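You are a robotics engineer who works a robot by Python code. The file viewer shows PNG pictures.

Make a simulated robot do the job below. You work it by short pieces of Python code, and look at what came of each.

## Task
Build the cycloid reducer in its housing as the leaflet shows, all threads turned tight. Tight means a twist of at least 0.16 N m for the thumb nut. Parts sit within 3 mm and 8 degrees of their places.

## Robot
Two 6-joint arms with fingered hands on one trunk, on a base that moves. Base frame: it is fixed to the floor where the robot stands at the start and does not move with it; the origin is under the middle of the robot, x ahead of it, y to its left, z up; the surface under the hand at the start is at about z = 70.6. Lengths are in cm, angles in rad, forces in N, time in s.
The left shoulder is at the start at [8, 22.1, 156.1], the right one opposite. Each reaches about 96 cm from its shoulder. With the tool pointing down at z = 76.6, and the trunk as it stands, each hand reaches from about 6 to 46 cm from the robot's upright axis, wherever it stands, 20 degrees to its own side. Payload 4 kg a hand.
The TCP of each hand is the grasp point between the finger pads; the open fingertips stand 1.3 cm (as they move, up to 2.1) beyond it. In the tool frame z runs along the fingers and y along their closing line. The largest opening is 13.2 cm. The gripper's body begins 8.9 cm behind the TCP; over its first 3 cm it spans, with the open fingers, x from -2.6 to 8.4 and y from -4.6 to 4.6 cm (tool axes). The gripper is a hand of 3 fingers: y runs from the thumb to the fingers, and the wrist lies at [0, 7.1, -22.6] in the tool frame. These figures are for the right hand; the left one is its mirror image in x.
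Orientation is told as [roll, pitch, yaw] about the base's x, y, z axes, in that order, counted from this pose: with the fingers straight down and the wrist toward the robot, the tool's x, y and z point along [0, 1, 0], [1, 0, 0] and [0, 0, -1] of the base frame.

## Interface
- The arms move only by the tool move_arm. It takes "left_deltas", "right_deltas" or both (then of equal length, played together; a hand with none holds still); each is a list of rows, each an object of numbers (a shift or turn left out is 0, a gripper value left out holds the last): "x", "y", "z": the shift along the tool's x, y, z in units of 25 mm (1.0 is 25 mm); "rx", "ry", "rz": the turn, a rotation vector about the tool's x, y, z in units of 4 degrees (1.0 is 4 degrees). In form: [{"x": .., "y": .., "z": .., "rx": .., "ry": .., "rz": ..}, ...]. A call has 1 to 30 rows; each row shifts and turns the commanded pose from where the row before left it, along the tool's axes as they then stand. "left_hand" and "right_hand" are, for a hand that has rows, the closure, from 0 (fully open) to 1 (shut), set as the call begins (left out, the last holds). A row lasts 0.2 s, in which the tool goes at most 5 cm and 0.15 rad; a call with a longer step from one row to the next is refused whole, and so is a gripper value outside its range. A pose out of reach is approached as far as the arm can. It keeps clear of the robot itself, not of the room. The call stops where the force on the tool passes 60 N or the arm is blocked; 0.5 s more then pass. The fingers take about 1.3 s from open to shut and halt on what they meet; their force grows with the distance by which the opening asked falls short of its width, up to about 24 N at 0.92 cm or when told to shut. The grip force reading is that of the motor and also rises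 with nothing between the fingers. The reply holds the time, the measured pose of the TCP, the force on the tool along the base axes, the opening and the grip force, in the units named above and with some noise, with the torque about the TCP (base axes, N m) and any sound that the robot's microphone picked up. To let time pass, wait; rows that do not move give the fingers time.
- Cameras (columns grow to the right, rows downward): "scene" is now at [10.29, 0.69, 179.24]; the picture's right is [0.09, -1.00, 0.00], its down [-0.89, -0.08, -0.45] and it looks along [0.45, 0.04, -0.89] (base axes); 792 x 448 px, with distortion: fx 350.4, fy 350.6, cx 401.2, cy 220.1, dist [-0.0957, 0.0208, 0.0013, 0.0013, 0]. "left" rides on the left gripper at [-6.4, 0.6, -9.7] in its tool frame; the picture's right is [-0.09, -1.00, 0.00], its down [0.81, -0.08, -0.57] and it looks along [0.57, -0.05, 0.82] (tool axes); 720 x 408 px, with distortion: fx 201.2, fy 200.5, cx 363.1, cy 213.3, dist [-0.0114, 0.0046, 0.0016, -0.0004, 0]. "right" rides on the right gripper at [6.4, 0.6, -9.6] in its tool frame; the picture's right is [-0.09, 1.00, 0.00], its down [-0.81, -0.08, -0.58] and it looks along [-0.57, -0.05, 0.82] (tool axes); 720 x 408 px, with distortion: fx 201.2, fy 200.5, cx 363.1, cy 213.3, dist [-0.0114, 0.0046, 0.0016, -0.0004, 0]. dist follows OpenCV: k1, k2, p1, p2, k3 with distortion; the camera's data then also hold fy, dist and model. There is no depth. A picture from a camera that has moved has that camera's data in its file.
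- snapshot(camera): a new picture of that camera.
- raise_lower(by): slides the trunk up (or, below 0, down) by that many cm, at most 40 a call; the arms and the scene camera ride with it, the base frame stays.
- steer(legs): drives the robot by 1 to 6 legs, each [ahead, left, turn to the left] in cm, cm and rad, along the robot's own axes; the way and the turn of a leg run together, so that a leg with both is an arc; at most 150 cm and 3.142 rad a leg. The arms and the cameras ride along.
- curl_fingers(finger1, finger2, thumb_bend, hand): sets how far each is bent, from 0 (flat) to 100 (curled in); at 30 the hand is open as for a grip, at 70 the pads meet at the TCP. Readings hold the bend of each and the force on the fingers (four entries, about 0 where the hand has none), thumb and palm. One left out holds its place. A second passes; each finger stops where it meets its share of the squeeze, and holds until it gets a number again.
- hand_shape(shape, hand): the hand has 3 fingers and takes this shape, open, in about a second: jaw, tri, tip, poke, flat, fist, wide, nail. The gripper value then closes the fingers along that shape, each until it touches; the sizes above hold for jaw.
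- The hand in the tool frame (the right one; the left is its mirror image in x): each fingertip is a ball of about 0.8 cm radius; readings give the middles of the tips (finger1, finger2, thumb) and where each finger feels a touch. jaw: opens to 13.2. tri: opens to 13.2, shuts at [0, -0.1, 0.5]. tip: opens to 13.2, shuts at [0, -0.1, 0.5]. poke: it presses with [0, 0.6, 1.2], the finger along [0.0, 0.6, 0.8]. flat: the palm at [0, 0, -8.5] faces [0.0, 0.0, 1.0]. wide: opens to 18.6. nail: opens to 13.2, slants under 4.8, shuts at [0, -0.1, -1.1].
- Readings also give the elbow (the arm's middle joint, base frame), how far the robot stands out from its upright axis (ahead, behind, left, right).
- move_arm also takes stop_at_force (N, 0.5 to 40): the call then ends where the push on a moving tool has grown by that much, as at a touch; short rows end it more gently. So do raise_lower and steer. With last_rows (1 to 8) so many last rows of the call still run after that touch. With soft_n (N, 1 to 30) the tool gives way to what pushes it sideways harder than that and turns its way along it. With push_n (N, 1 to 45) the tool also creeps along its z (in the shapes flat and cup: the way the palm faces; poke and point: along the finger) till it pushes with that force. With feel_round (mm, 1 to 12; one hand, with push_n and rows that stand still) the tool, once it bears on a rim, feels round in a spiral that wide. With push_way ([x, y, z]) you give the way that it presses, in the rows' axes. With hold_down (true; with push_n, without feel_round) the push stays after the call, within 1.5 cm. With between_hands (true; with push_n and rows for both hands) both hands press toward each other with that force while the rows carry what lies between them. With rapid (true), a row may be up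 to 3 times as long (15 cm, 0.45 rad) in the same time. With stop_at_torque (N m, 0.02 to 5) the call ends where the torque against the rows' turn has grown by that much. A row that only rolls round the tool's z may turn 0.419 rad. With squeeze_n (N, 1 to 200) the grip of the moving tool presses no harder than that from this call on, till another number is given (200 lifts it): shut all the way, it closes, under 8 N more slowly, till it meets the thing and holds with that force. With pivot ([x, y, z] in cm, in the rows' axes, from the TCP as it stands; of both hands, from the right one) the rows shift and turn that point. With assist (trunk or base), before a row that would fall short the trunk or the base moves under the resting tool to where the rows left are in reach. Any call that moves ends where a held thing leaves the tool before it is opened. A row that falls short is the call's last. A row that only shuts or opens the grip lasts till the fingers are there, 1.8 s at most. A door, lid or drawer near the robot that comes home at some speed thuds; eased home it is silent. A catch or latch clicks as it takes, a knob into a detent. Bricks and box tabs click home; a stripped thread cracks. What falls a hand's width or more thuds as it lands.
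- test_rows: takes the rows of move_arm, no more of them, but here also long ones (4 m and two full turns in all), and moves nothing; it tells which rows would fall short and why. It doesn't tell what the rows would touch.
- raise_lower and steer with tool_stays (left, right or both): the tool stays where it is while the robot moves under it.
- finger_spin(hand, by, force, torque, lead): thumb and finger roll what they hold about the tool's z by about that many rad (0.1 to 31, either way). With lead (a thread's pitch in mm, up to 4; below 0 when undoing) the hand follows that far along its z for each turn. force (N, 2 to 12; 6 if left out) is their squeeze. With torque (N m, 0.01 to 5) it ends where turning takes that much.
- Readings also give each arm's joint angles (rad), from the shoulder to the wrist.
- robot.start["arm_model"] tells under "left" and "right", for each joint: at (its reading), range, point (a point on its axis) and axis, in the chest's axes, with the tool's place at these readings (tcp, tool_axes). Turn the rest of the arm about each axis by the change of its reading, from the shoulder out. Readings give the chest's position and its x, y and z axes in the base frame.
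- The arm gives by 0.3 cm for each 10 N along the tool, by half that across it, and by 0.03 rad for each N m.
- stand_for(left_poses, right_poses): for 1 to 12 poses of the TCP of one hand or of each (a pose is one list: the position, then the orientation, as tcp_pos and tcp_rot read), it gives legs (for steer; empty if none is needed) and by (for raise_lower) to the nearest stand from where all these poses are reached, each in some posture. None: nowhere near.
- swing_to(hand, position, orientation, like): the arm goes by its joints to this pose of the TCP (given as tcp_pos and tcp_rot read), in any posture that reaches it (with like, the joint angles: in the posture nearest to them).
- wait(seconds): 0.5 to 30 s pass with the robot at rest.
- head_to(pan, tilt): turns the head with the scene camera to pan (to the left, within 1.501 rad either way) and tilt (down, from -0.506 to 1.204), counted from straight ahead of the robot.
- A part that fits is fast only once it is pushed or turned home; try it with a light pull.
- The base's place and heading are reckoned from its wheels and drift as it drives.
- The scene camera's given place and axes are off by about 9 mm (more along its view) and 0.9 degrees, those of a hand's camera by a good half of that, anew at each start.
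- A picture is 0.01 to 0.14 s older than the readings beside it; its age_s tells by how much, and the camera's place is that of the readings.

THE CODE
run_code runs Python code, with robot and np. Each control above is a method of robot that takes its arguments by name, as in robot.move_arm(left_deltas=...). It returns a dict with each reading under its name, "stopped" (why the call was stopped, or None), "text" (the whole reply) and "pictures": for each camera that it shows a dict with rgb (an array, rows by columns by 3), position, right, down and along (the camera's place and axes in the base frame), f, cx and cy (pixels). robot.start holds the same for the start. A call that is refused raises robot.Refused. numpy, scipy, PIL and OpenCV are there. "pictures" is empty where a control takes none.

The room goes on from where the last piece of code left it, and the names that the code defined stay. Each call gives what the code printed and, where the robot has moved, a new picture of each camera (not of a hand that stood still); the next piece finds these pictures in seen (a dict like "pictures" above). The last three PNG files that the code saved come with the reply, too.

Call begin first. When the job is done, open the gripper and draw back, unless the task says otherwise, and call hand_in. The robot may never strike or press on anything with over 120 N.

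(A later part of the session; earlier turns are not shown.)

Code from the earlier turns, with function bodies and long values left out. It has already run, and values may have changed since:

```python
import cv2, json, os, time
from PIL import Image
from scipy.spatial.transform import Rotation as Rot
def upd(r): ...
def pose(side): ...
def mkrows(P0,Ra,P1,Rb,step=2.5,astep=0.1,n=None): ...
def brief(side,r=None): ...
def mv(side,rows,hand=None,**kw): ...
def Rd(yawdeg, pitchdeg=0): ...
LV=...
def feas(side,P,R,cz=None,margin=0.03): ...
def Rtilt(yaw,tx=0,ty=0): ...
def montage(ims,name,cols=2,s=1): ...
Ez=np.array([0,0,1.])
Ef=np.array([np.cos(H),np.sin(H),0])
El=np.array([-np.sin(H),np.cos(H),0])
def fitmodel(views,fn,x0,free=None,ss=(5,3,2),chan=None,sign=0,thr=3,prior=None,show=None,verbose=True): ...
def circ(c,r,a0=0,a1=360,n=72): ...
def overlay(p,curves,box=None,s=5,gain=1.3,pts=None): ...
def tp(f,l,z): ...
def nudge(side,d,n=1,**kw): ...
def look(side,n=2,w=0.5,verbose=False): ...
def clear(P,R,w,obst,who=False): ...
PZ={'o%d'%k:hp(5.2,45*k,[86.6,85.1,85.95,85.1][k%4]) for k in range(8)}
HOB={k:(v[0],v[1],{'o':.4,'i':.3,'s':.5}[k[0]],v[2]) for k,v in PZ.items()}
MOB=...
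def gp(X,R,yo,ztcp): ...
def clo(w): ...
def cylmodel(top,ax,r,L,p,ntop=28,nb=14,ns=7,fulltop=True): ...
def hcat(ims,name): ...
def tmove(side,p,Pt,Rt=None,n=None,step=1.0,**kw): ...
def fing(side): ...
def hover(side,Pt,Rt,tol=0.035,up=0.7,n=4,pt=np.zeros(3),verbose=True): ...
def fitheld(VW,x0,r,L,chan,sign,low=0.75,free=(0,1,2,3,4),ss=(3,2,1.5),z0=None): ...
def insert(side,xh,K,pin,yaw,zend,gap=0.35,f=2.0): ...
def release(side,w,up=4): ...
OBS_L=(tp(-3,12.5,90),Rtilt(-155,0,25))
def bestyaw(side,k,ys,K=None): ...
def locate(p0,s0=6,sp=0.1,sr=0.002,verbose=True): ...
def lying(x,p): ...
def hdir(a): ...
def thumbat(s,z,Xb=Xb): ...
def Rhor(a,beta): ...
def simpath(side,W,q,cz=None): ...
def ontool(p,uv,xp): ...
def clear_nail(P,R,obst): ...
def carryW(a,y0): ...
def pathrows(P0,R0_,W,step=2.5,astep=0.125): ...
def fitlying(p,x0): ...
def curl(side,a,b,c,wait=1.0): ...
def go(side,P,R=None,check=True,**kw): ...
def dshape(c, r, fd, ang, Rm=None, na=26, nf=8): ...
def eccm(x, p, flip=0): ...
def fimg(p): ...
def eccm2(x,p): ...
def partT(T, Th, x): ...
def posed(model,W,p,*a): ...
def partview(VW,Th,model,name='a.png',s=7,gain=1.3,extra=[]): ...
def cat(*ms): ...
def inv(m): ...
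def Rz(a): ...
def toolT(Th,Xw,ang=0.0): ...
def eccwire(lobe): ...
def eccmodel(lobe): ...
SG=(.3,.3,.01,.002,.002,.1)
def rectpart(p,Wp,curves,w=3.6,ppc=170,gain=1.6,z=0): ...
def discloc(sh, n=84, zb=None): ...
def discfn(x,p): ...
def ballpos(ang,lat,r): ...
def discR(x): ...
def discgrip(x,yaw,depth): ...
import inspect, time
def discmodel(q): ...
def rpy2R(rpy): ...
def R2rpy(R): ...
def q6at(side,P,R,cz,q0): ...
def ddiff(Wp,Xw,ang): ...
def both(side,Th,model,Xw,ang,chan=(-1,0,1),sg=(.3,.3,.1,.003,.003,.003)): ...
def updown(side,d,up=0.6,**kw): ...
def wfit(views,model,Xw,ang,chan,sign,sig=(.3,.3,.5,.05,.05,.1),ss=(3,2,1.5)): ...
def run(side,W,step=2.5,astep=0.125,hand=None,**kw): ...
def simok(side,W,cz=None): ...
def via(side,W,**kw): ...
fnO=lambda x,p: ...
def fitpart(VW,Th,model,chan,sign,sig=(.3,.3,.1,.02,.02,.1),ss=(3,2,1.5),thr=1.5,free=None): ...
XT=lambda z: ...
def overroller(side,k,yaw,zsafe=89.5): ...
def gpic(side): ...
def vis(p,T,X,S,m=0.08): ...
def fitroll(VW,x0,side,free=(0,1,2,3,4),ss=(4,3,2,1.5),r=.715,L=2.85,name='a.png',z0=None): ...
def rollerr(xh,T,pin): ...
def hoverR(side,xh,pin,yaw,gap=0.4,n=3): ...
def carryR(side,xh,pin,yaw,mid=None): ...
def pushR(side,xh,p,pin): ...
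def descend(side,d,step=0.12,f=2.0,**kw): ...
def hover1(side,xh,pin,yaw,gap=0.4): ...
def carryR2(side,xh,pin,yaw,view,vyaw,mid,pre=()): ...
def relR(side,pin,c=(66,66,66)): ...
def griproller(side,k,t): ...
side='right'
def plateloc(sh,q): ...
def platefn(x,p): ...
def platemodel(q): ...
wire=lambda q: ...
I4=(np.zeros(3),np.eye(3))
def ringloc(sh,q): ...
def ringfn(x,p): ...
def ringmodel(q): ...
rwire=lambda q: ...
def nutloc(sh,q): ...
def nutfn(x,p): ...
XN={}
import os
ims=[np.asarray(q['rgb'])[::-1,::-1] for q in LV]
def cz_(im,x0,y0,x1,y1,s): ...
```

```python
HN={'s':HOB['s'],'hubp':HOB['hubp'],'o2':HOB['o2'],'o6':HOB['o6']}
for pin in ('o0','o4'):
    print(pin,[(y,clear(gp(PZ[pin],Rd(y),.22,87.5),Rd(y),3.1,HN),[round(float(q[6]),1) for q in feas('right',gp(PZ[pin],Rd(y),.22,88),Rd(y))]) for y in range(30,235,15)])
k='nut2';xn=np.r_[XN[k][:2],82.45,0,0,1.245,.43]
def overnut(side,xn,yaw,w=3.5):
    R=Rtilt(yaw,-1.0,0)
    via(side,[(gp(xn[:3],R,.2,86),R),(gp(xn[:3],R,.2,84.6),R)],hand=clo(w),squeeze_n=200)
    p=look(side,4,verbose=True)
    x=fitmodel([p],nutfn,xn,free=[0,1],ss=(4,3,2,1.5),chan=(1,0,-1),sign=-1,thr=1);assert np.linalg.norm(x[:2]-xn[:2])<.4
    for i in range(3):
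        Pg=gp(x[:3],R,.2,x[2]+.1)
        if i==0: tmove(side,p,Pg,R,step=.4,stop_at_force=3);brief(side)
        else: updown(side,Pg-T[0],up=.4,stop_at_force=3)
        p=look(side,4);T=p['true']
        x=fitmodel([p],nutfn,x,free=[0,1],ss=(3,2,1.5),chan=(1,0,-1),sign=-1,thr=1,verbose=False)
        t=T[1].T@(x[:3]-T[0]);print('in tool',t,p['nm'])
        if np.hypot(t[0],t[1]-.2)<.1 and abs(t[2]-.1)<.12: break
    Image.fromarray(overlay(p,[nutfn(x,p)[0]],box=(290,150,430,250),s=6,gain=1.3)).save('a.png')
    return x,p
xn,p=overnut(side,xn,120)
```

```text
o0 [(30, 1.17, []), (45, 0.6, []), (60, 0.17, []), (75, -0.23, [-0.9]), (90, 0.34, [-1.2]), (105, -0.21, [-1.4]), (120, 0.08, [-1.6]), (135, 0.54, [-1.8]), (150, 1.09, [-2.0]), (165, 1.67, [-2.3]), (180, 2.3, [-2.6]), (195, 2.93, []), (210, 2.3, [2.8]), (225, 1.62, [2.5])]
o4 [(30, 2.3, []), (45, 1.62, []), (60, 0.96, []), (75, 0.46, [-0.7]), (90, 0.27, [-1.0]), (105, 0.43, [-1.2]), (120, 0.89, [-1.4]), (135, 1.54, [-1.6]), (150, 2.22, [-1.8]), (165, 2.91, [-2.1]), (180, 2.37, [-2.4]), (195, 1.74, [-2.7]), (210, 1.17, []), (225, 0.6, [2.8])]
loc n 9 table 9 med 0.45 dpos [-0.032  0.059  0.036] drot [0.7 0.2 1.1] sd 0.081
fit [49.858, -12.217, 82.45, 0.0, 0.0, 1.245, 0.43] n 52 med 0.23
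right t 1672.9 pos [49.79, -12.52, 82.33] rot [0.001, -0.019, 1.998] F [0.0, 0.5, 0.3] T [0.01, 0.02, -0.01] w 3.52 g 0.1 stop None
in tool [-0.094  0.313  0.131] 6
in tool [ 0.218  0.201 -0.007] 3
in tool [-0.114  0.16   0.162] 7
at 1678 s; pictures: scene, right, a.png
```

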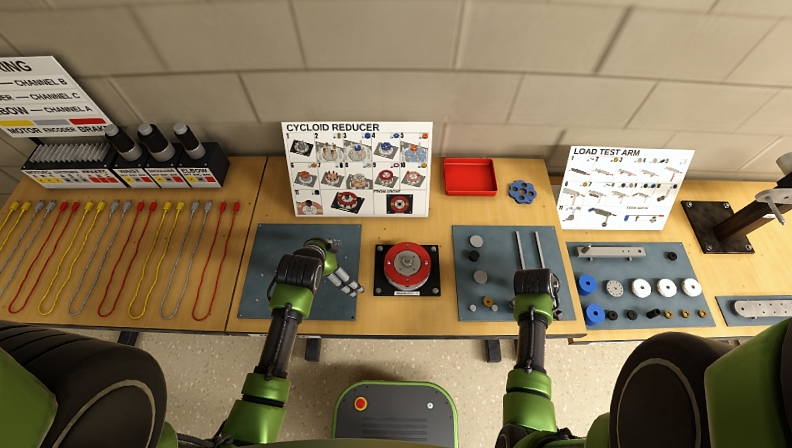

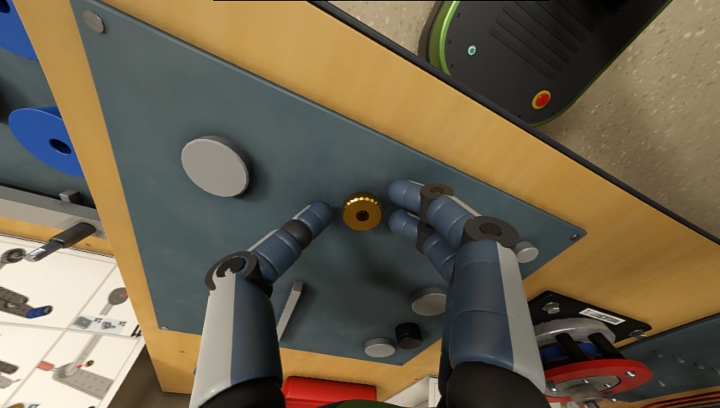

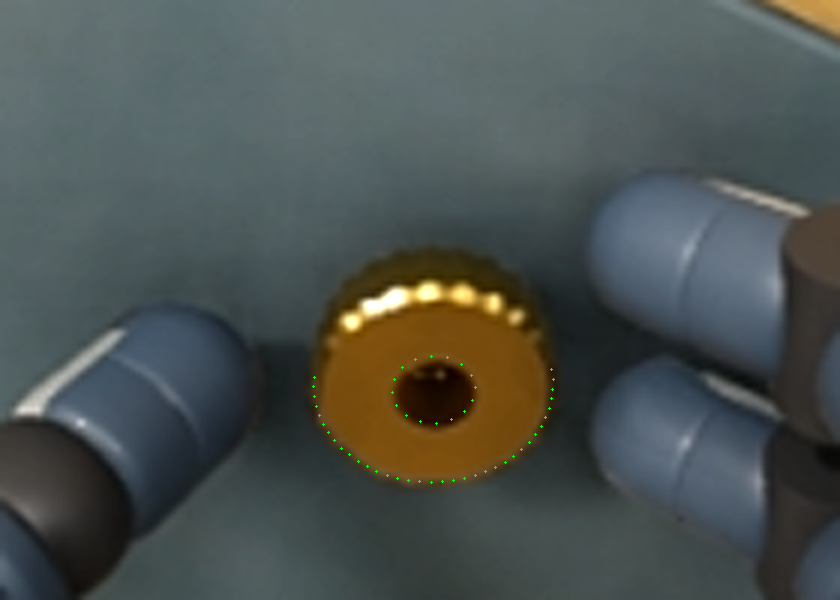

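```python
def nutmodel(q):
    m=cylmodel(np.zeros(3),Ez,1.245,1.0,q,ntop=30,nb=16,ns=4,fulltop=False)
    if q.get('own'): return cat(tuple(v[:46] for v in m),inv(circ([0,0,0],.42,n=20)))
    c=cylmodel(np.array([0,0,-1.25]),Ez,.72,.45,q,ntop=2,nb=10,ns=3,fulltop=False)
    return cat(m,tuple(v[2:] for v in c))
nwire=lambda q:cat(circ([0,0,0],1.245,n=30),circ([0,0,-1.0],1.245,n=30),circ([0,0,0],.42,n=12),circ([0,0,-1.7],.72,n=16))
def gripnut(side,xn,p):
    T=p['true'];Th=(T[1].T@(xn[:3]-T[0]),T[1].T)
    mv(side,[{}],hand=1.0,squeeze_n=6);upd(robot.wait(seconds=1.5));fing(side)
    mv(side,[{}],hand=1.0,squeeze_n=11);upd(robot.wait(seconds=0.6));fing(side)
    nudge(side,[0,0,0.8],n=2);p=look(side,4,w=1.5);fing(side)
    Th=fitpart([(p,p['true'])],Th,nutmodel,(1,0,-1),-1,sig=SG,free=[0,1],ss=(4,3,2,1.5),thr=1);print(Th[0])
    partview([(p,p['true'])],Th,nwire,s=9,gain=1.4,name='c.png');return Th
Th=gripnut(side,xn,p);MOB.pop('nut2')
go('left',*OBS_L)
Pa,Ra=pose(side)
via(side,[(Pa+[0,0,4],Ra),(tp(-3,-14,90),Rd(140)),(tp(4,-6,91),Rd(170)),(tp(8,0,90),Rd(178))],step=1.5,astep=.08)
p=look(side,5);po=look('left',5);VW=[(p,p['true']),(po,p['true'])];fing(side)
partview(VW,Th,nwire,s=10,gain=1.4)
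```

```text
w 1.65 g 4.2 tips [[1.23, 1.13, 0.54], [-1.19, 1.65, 0.51], [-0.02, -2.03, 0.39]] ff [1.4, 2.4, 0.0, 0.0, 4.0, 0.0] touch [[0.59, 0.72, 0.56], [-0.84, 1.23, 0.46], [-0.05, -1.38, 0.37]]
  w 1.66 g 7.4 tips [[1.23, 1.13, 0.54], [-1.19, 1.65, 0.51], [0.02, -1.89, 0.44]] ff [2.7, 4.8, 0.0, 0.0, 7.3, 0.0] touch [[0.55, 0.7, 0.46], [-0.8, 1.27, 0.46], [-0.08, -1.35, 0.38]]
  w 1.66 g 7.7 tips [[1.23, 1.13, 0.54], [-1.19, 1.65, 0.51], [0.02, -1.89, 0.44]] ff [2.7, 4.7, 0.0, 0.0, 7.3, 0.0] touch [[0.52, 0.72, 0.52], [-0.8, 1.2, 0.47], [-0.14, -1.19, 0.39]]
fit [0.116, -0.076, 0.0, 0.0, 0.0, 0.0] n 66 med 0.30
[-0.188  0.043  0.16 ]
  w 1.66 g 7.1 tips [[1.17, 0.98, 0.49], [-1.16, 1.55, 0.53], [-0.07, -2.02, 0.31]] ff [2.6, 5.4, 0.1, 0.1, 7.8, 0.0] touch [[0.59, 0.72, 0.58], [-0.82, 1.12, 0.52], [-0.2, -1.33, 0.41]]
at 1693 s; pictures: scene, right, left, c.png, a.png
```

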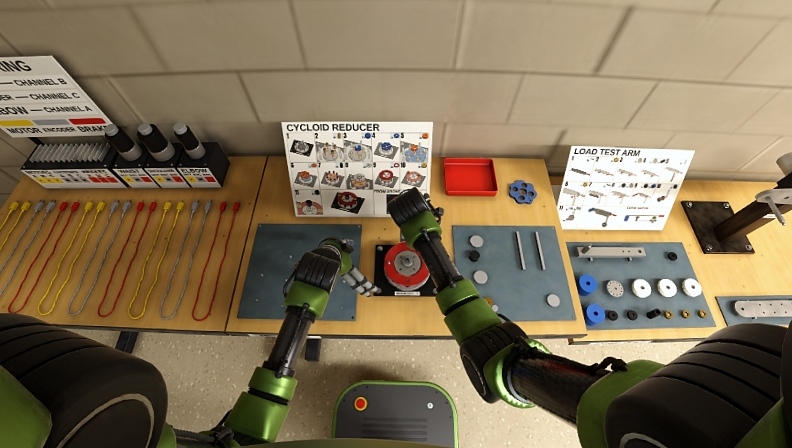

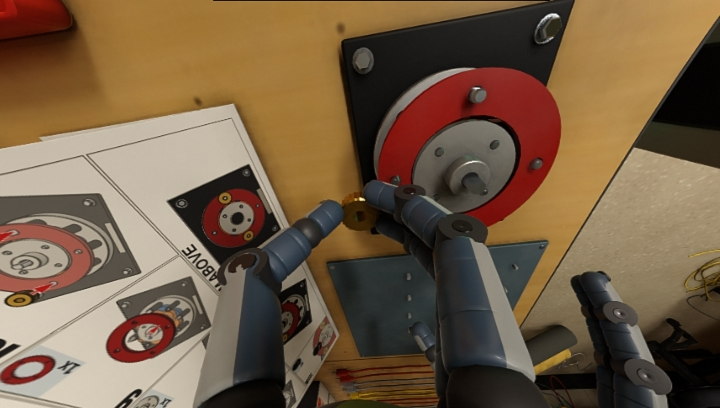

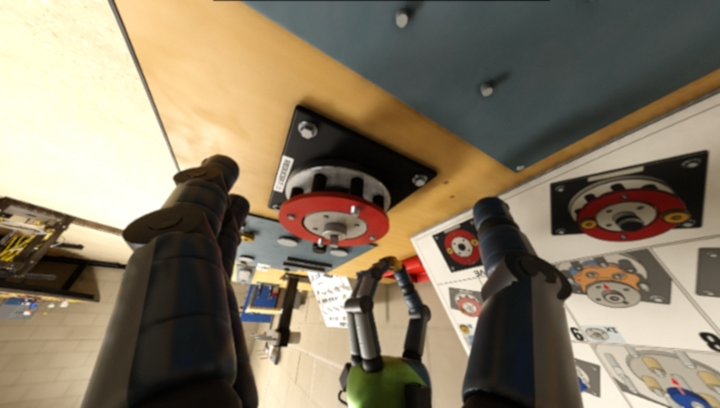

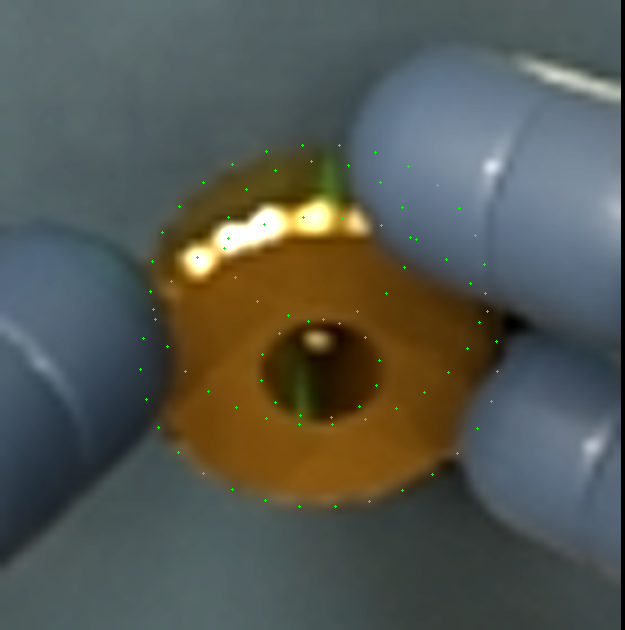

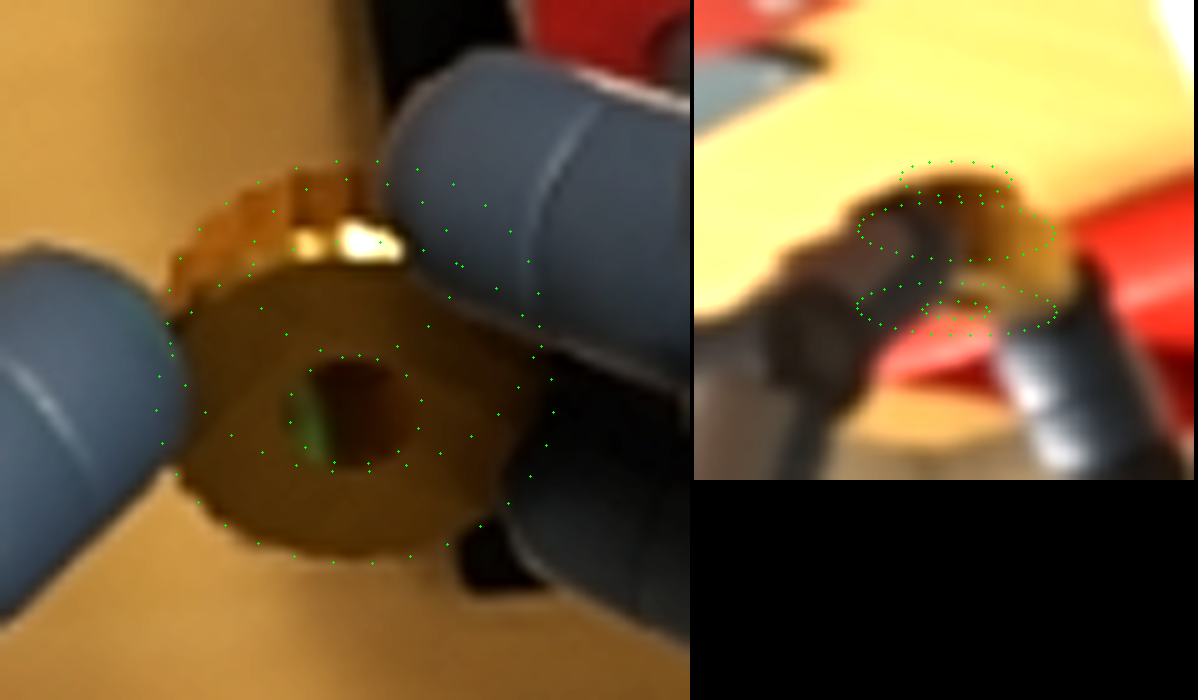

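```python
go('left',OBS_L[0]+[0,4,0.5],OBS_L[1])
Th=(np.array([-.19,0.0,.16]),Th[1])
def nutpose(Th,X,yaw):
    # upright nut with its top middle at X; tool yaw about as given
    R=Rd(yaw);ax=R@Th[1][:,2];c=np.cross(ax,Ez);s=np.linalg.norm(c)
    if s>1e-7: R=Rot.from_rotvec(c/s*np.arcsin(s)).as_matrix()@R
    return np.array(X)-R@Th[0],R
Pt,Rt=nutpose(Th,PZ['o4']+[0,0,1.7+.8],188)
via(side,[(tp(6,6,90.5),Rt),(Pt+[0,0,1.2],Rt),(Pt,Rt)],step=1.2,astep=.08)
p=look(side,6,verbose=True);po=look('left',5);VW=[(p,p['true']),(po,p['true'])];fing(side)
Th=fitpart(VW[:1],Th,nutmodel,None,0,sig=SG,free=[0,1],ss=(2,1.5),thr=.5);print(Th[0])
partview(VW,Th,nwire,s=10,gain=1.5,extra=[circ(PZ['o4'],.3,n=10)[0]])
```

```text
loc n 57 table 2 med 0.09 dpos [-0.12   0.119 -0.049] drot [-2.   1.9  0.7] sd 0.031
  w 1.66 g 7.4 tips [[1.17, 0.98, 0.49], [-1.16, 1.55, 0.53], [-0.07, -2.02, 0.31]] ff [2.7, 5.5, 0.0, 0.1, 7.7, 0.1] touch [[0.65, 0.63, 0.52], [-0.86, 1.09, 0.5], [-0.09, -1.28, 0.37]]
fit [0.018, 0.026, 0.0, 0.0, 0.0, 0.0] n 58 med 0.21
[-0.217  0.016  0.16 ]
at 1698 s; pictures: scene, right, left, a.png
```

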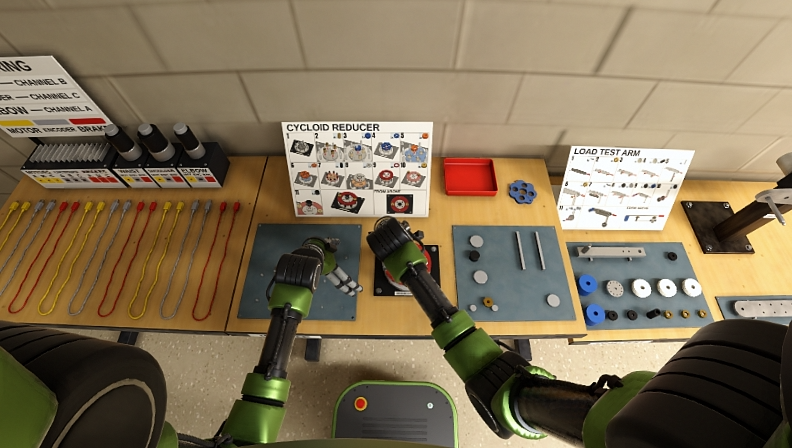

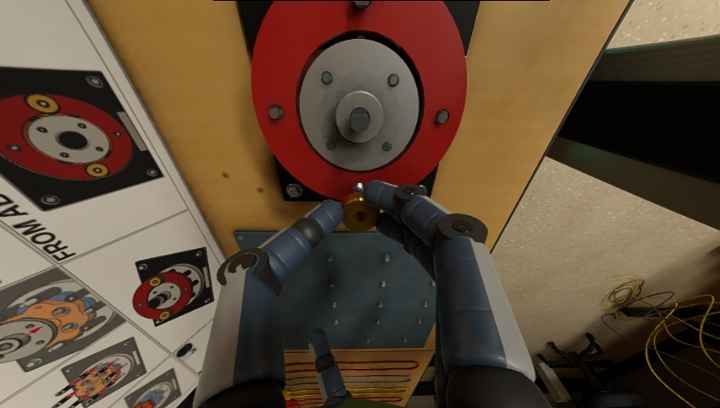

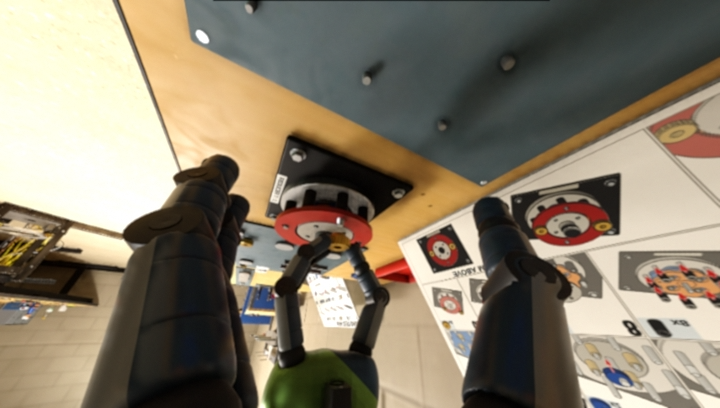

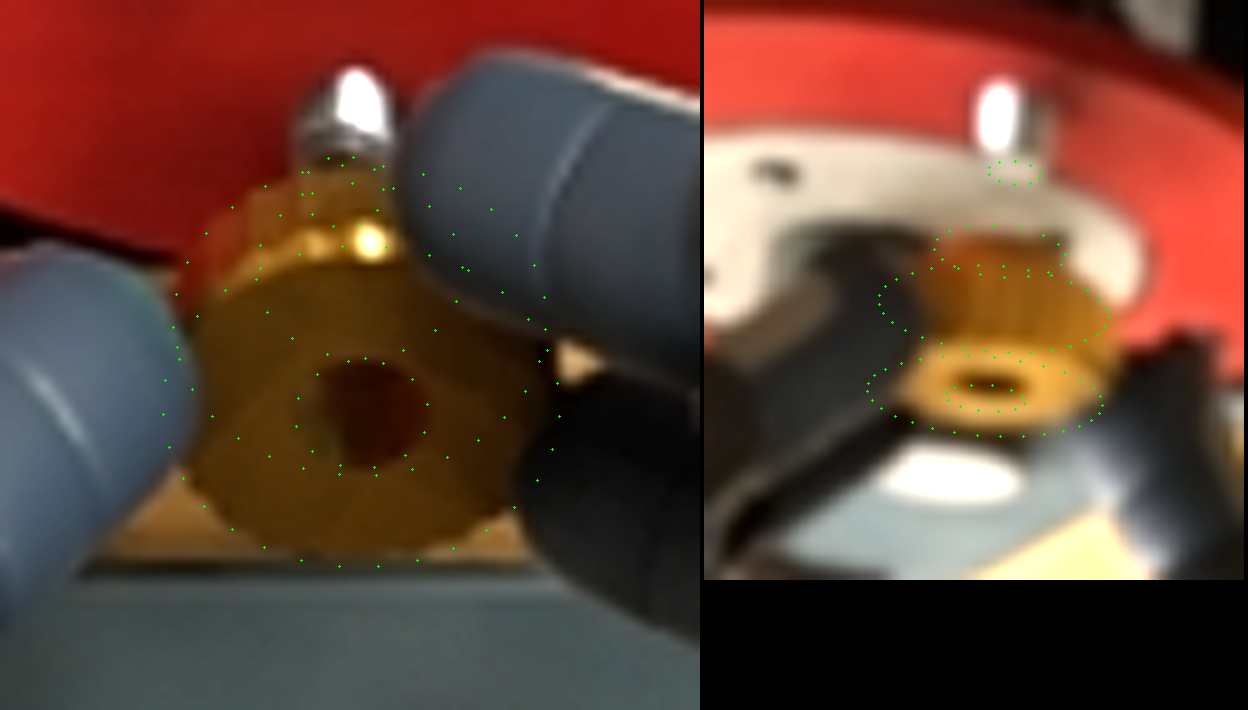

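```python
def nuttop(q):
    if q.get('own'): return cat(tuple(v[:30] for v in cylmodel(np.zeros(3),Ez,1.22,1.0,q,ntop=30,fulltop=False)),inv(circ([0,0,0],.41,n=20)))
    return cat(circ([0,0,0],1.19,n=24),inv(circ([0,0,0],.41,n=14)))
Th2=fitpart(VW,Th,nuttop,(.5,.5,-.3),0,sig=(.3,.3,.3,.05,.05,.1),free=[0,1,2],ss=(2,1.5),thr=.3);print(Th2[0])
nwire=lambda q:cat(circ([0,0,0],1.22,n=30),circ([0,0,-.95],1.22,n=30),circ([0,0,0],.41,n=12),circ([0,0,-1.6],.72,n=16))
partview(VW,Th2,nwire,s=10,gain=1.5,extra=[circ(PZ['o4'],.3,n=10)[0]])
Wn=partT(p['true'],Th2,np.zeros(6));print(ddiff(Wn,PZ['o4'],0))
```

```text
fit [0.106, 0.032, -0.118, 0.0, 0.0, 0.0] n 84 med 0.20
[-0.327 -0.002  0.278]
df -0.107 dl 0.183 z 89.215 tilt 0.4 2.7 mrad turn 67.69 deg
at 1698 s; pictures: a.png
```

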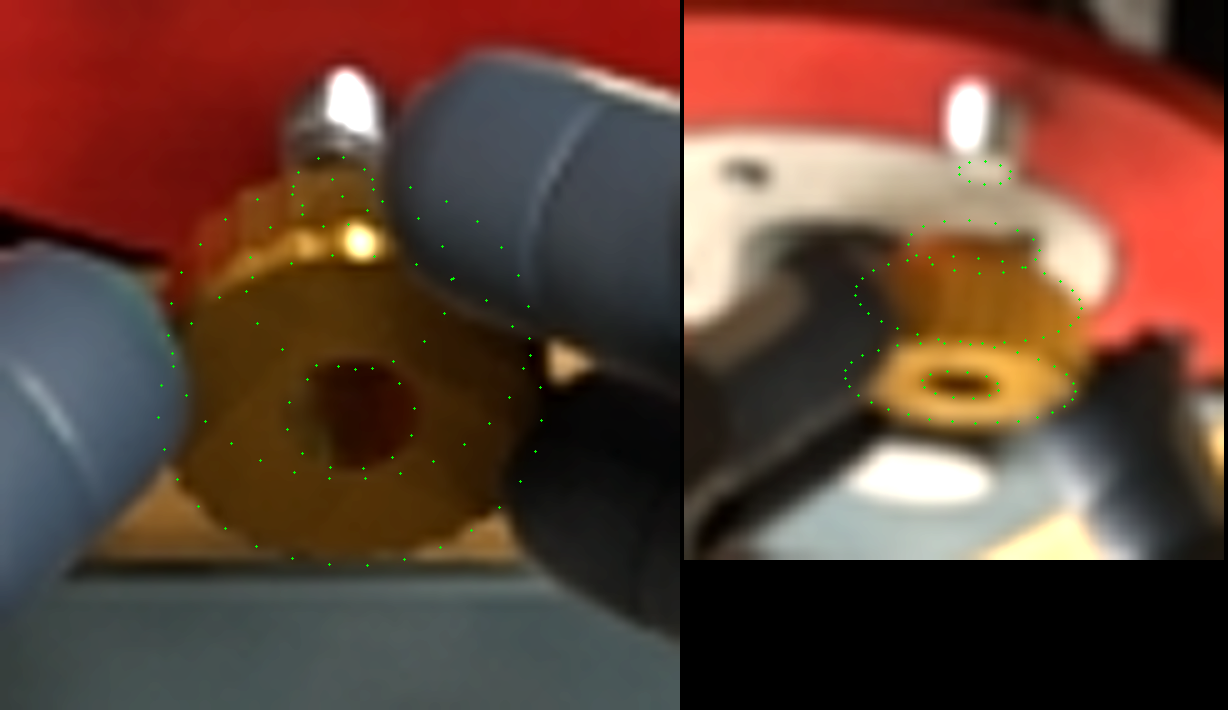

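```python
Th=(np.array([-.285,0.0,.27]),Th[1])
Pt,Rt=nutpose(Th,PZ['o4']+[0,0,1.6+.4],188)
p=hover(side,Pt,Rt,tol=.035,n=5,pt=Th[0]+[0,0,1.6]);po=look('left',5);VW=[(p,p['true']),(po,p['true'])]
partview(VW,Th,nwire,s=10,gain=1.5,extra=[circ(PZ['o4'],.3,n=10)[0]],name='b.png')
r=descend(side,1.2,step=.06,f=2);fing(side);print(r['text'][:300])
p=look(side,5);po=look('left',5);VW=[(p,p['true']),(po,p['true'])]
print(ddiff(partT(p['true'],Th,np.zeros(6)),PZ['o4'],0))
partview(VW,Th,nwire,s=10,gain=1.5,extra=[circ(PZ['o4'],.3,n=10)[0]])
```

```text
hover err [0.02  0.054 0.07 ] [ 1.3 -2.3  4.1] n 52
 hover err [ 0.025 -0.014  0.028] [ 3.2  6.4 -3.9] n 55
 hover err [0.088 0.027 0.042] [ 2.4 -3.6 -4.5] n 49
 hover err [-0.015 -0.067 -0.028] [-5.9 -4.4  4.4] n 53
 hover err [-0.001  0.076 -0.057] [4.3 1.  3.6] n 54
right t 1710.9 pos [63.27, 23.64, 88.14] rot [0.006, -0.018, -3.105] F [-1.5, 1.0, -1.0] T [0.02, 0.0, 0.04] w 1.58 g 8.8 stop stopped in row 12 (right hand): the force on the tool changed by as much as was asked; the commanded pose now lies on the row's line, as far along as the tool got
  w 1.58 g 8.8 tips [[1.17, 0.98, 0.49], [-1.21, 1.57, 0.41], [-0.02, -1.88, 0.49]] ff [2.8, 6.4, 0.0, 0.0, 7.4, 0.1] touch [[0.55, 0.65, 0.49], [-0.78, 1.17, 0.51], [0.0, -1.31, 0.41]]
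t: 1710.9
left_tcp_pos: [61.2, 35.57, 90.46]
left_tcp_rot: [0.437, 0.005, -2.803]
left_ft_force: [0.5, -0.3, 0.1]
left_wrist_torque: [0.06, 0.0, -0.05]
left_gripper_width: 13.14
left_grip_force: 0.1
left_shape: tip
left_bend: [29.0, 30.0, 30.0]
left_finger forces: [0.0, 0.1, 0.0, 0.0, 0.0, 0.0]
left
df 0.016 dl -0.036 z 87.933 tilt -4.7 1.3 mrad turn 67.68 deg
at 1712 s; pictures: scene, right, b.png, a.png
```

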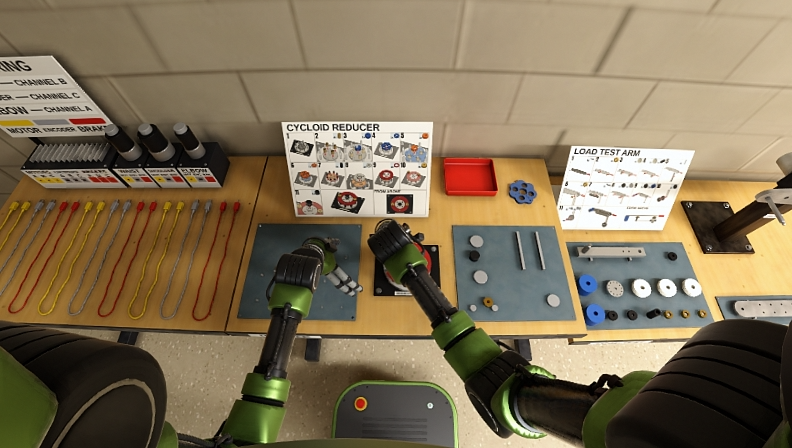

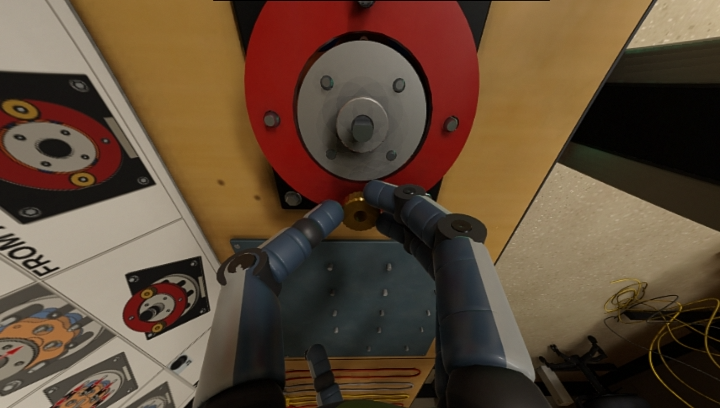

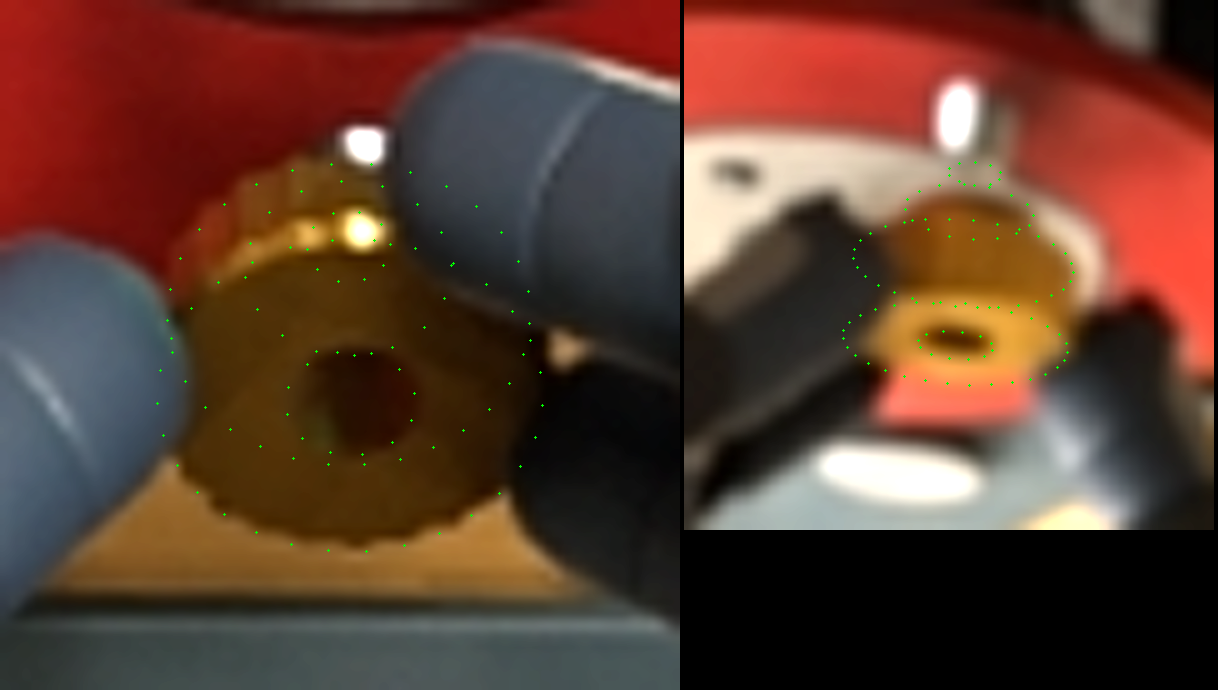

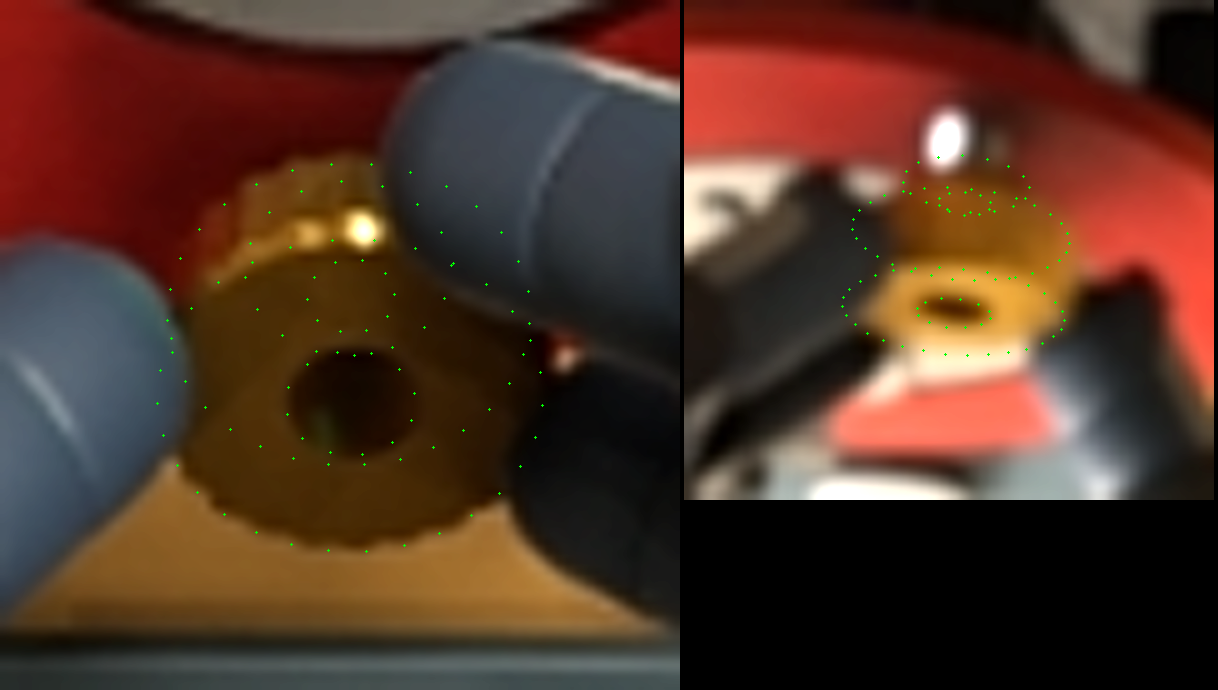

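```python
def ft(side,s=1.0):
    r=upd(robot.wait(seconds=s));print('  F',r[side+'_ft_force'],'T',r[side+'_wrist_torque'],'z',r[side+'_tcp_pos'][2]);return r
ft(side)
r=mv(side,[{}]*6,push_n=3);brief(side);fing(side);print([l for l in r['text'].split('\n') if not l.startswith(('left','right','chest','head','stands','robot','trunk'))])
ft(side)
p=look(side,5);po=look('left',5);VW=[(p,p['true']),(po,p['true'])]
print(ddiff(partT(p['true'],Th,np.zeros(6)),PZ['o4'],0))
partview(VW,Th,nwire,s=10,gain=1.5,extra=[circ(PZ['o4'],.3,n=10)[0]])
print(list(r.keys()))
```

```text
F [-1.2, 1.0, -1.7] T [-0.02, 0.01, 0.0] z 88.11
right t 1714.3 pos [63.41, 23.74, 88.02] rot [0.004, -0.017, -3.105] F [-1.8, 0.3, 1.7] T [0.03, 0.01, 0.01] w 1.69 g 10.8 stop None
  w 1.69 g 10.8 tips [[1.17, 0.98, 0.49], [-1.21, 1.57, 0.41], [0.05, -1.97, 0.45]] ff [4.0, 7.6, 0.0, 0.1, 9.3, 0.0] touch [[0.67, 0.57, 0.42], [-0.84, 1.25, 0.47], [-0.06, -1.39, 0.33]]
['t: 1714.3']
  F [0.5, 1.6, 2.3] T [0.03, -0.02, 0.0] z 88.02
df 0.008 dl -0.060 z 87.864 tilt -4.5 0.5 mrad turn 67.69 deg
['stopped', 'text', 't', 'left_tcp_pos', 'left_tcp_rot', 'left_ft_force', 'left_mean force', 'left_wrist_torque', 'left_gripper_width', 'left_grip_force', 'left_shape', 'left_bend', 'left_finger forces', 'left_fingertips', 'left_joint angles', 'left_elbow', 'right_tcp_pos', 'right_tcp_rot', 'right_ft_force', 'right_mean force', 'right_wrist_torque', 'right_gripper_width', 'right_grip_force', 'right_shape', 'right_bend', 'right_finger forces', 'right_fingertips', 'right_touch', 'right_joint angles', 'right_elbow', "right joints allow a turn about the tool's z of", 'trunk travel left (down, up)', 'robot x, y, heading', 'stands out', 'chest position', 'chest axes', 'head pan, tilt', 'pictures']
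at 1716 s; pictures: scene, a.png
```

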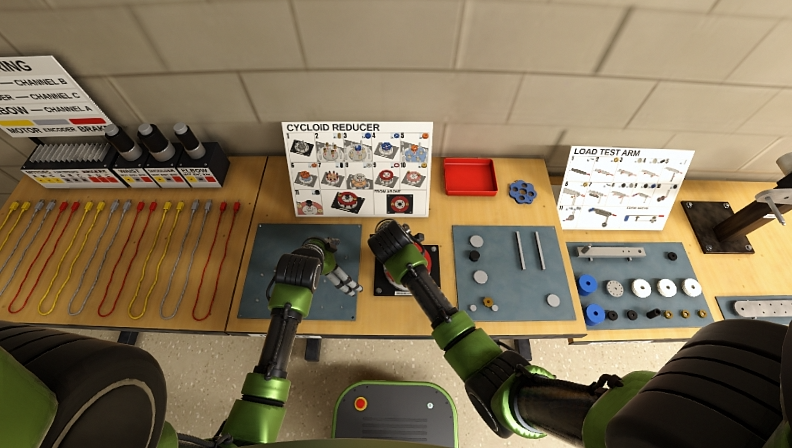

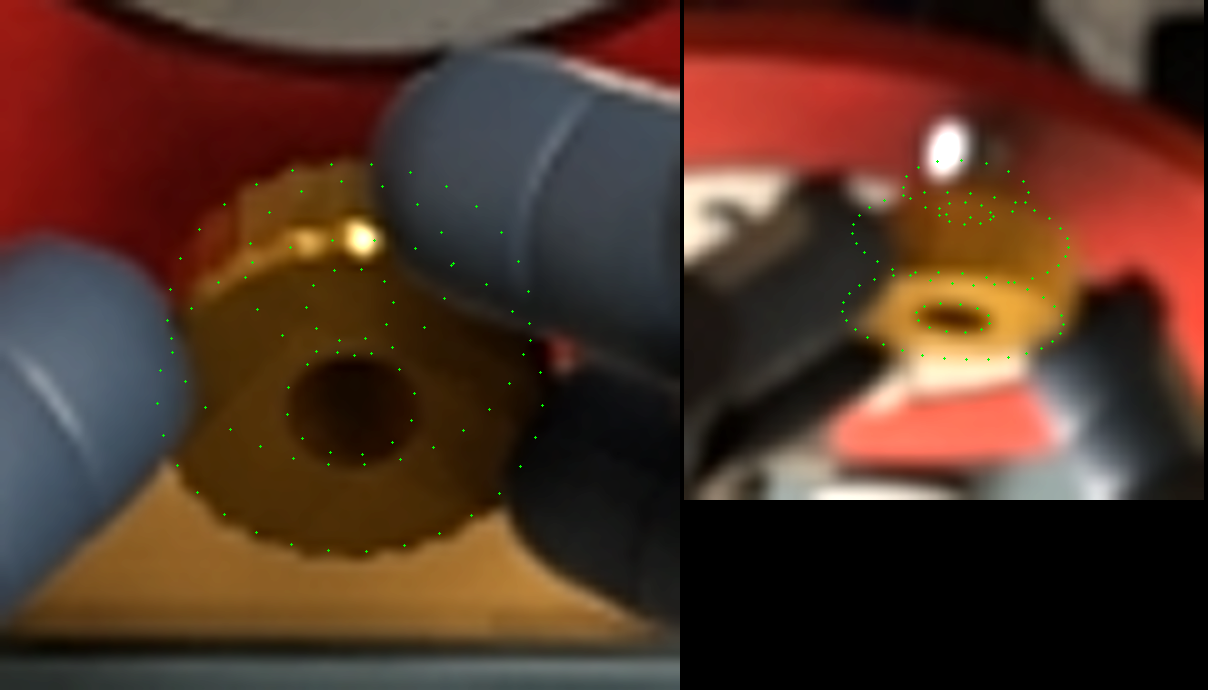

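```python
def yawof(R): 
    y=R[:,1];return np.degrees(np.arctan2(y@Ef,-y@El))-90
def turnrows(side,ctr,deg,step=9,dz=0.0):
    # turn clockwise (from above) by deg about the vertical through the tool point ctr
    P,R=pose(side);X=P+R@np.array(ctr);n=int(np.ceil(abs(deg)/step));rows=[];Pp,Rp_=P,R
    for i in range(1,n+1):
        Rn=Rz(-deg*i/n)@R;Pn=X-Rn@np.array(ctr)+[0,0,dz*i/n];rows+=mkrows(Pp,Rp_,Pn,Rn,n=1);Pp,Rp_=Pn,Rn
    return rows
print(yawof(pose(side)[1])%360)
r=mv(side,turnrows(side,[-.3,0,.5],50,step=5),push_n=2.5,stop_at_torque=0.12);brief(side);fing(side);ft(side)
p=look(side,5);po=look('left',5);VW=[(p,p['true']),(po,p['true'])]
print(ddiff(partT(p['true'],Th,np.zeros(6)),PZ['o4'],0),yawof(p['true'][1])%360)
partview(VW,Th,nwire,s=10,gain=1.5,extra=[circ(PZ['o4'],.3,n=10)[0]])
```

```text
187.71159100416145
right t 1719.0 pos [63.07, 23.72, 88.0] rot [-0.002, -0.018, 2.313] F [-0.8, 1.8, 0.6] T [0.03, 0.01, 0.03] w 1.78 g 11.0 stop None
  w 1.78 g 11.0 tips [[1.17, 0.98, 0.49], [-1.23, 1.67, 0.51], [0.05, -1.97, 0.45]] ff [4.5, 8.2, 0.0, 0.0, 8.7, 0.0] touch [[0.74, 0.64, 0.48], [-0.91, 1.19, 0.46], [0.03, -1.19, 0.39]]
  F [-1.6, 1.6, 1.5] T [0.03, 0.02, 0.01] z 88.01
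df 0.049 dl -0.085 z 87.807 tilt -1.3 -3.3 mrad turn 18.11 deg 138.2254535844591
at 1721 s; pictures: scene, right, a.png
```

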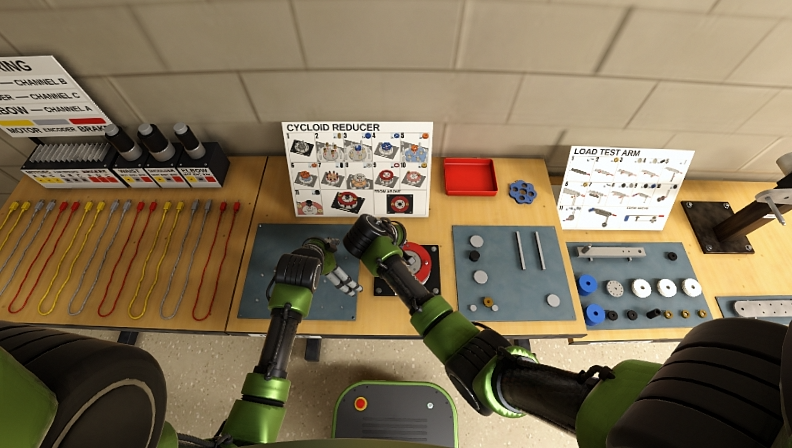

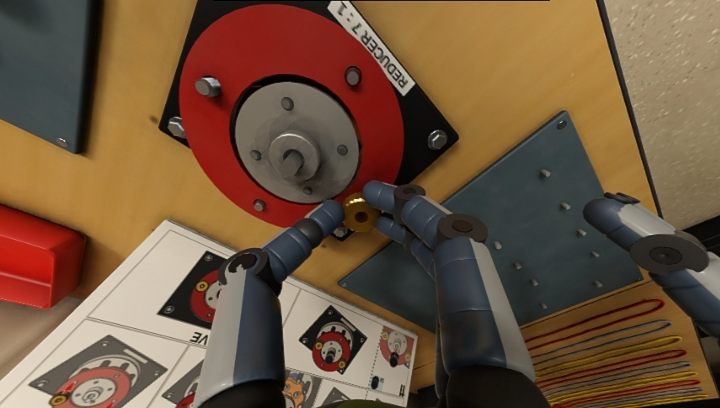

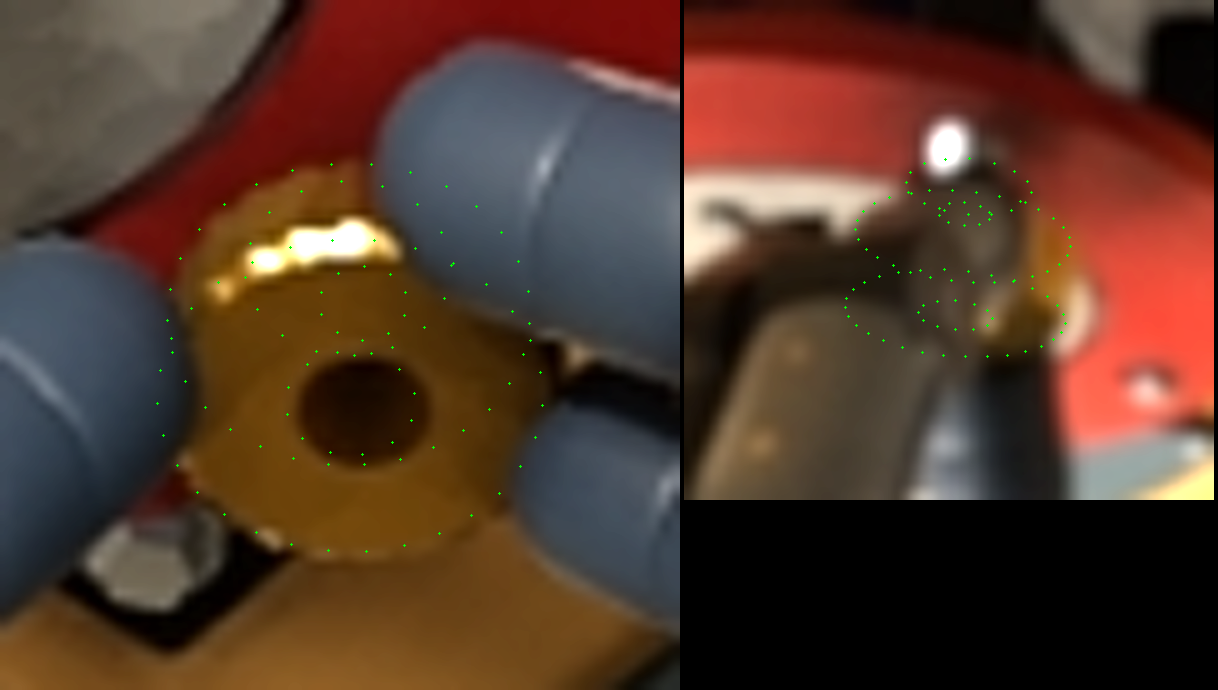

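```python
r=mv(side,turnrows(side,[-.3,0.05,.5],52,step=5),push_n=2.5,stop_at_torque=0.12);brief(side);fing(side);ft(side)
mv(side,[{}],hand=clo(3.2));upd(robot.wait(seconds=.5));fing(side)
p=look(side,5)
def seenut(views,pin,z0):
    I=(np.zeros(3),np.eye(3))
    def m(q): return cat(tuple(v[:30] for v in cylmodel(np.zeros(3),Ez,1.22,1.0,q,ntop=30,fulltop=False)),inv(circ([0,0,0],.41,n=20)))
    y=fitmodel(views,lambda y,q:posed(m,(np.r_[PZ[pin][:2]+y[:2],y[2]],np.eye(3)),q),[0,0,z0],ss=(3,2,1.5),chan=None,thr=.4,prior=lambda y:y[:2]/.03,verbose=False)
    return y
y=seenut([p],'o4',87.85);print(y)
partview([(p,I4)],(np.r_[PZ['o4'][:2],y[2]],np.eye(3)),nwire,s=10,gain=1.5)
```

```text
right t 1723.9 pos [63.03, 24.08, 88.05] rot [-0.006, -0.017, 1.399] F [0.2, 1.4, 2.2] T [0.02, 0.01, 0.01] w 1.71 g 11.3 stop None
  w 1.71 g 11.3 tips [[1.17, 0.98, 0.49], [-1.23, 1.67, 0.51], [0.05, -1.97, 0.45]] ff [4.7, 7.8, 0.0, 0.0, 7.7, 0.0] touch [[0.71, 0.66, 0.55], [-0.9, 1.15, 0.54], [0.02, -1.22, 0.38]]
  F [0.9, 2.4, 2.5] T [0.0, -0.03, 0.01] z 88.06
  w 3.25 g 0.1 tips [[1.12, 2.46, 0.53], [-1.25, 2.44, 0.5], [0.03, -2.54, 0.36]] ff [0.1, 0.0, 0.0, 0.0, 0.0, 0.0] touch None
[-0.002 -0.007 87.91 ]
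at 1727 s; pictures: scene, right, a.png
```

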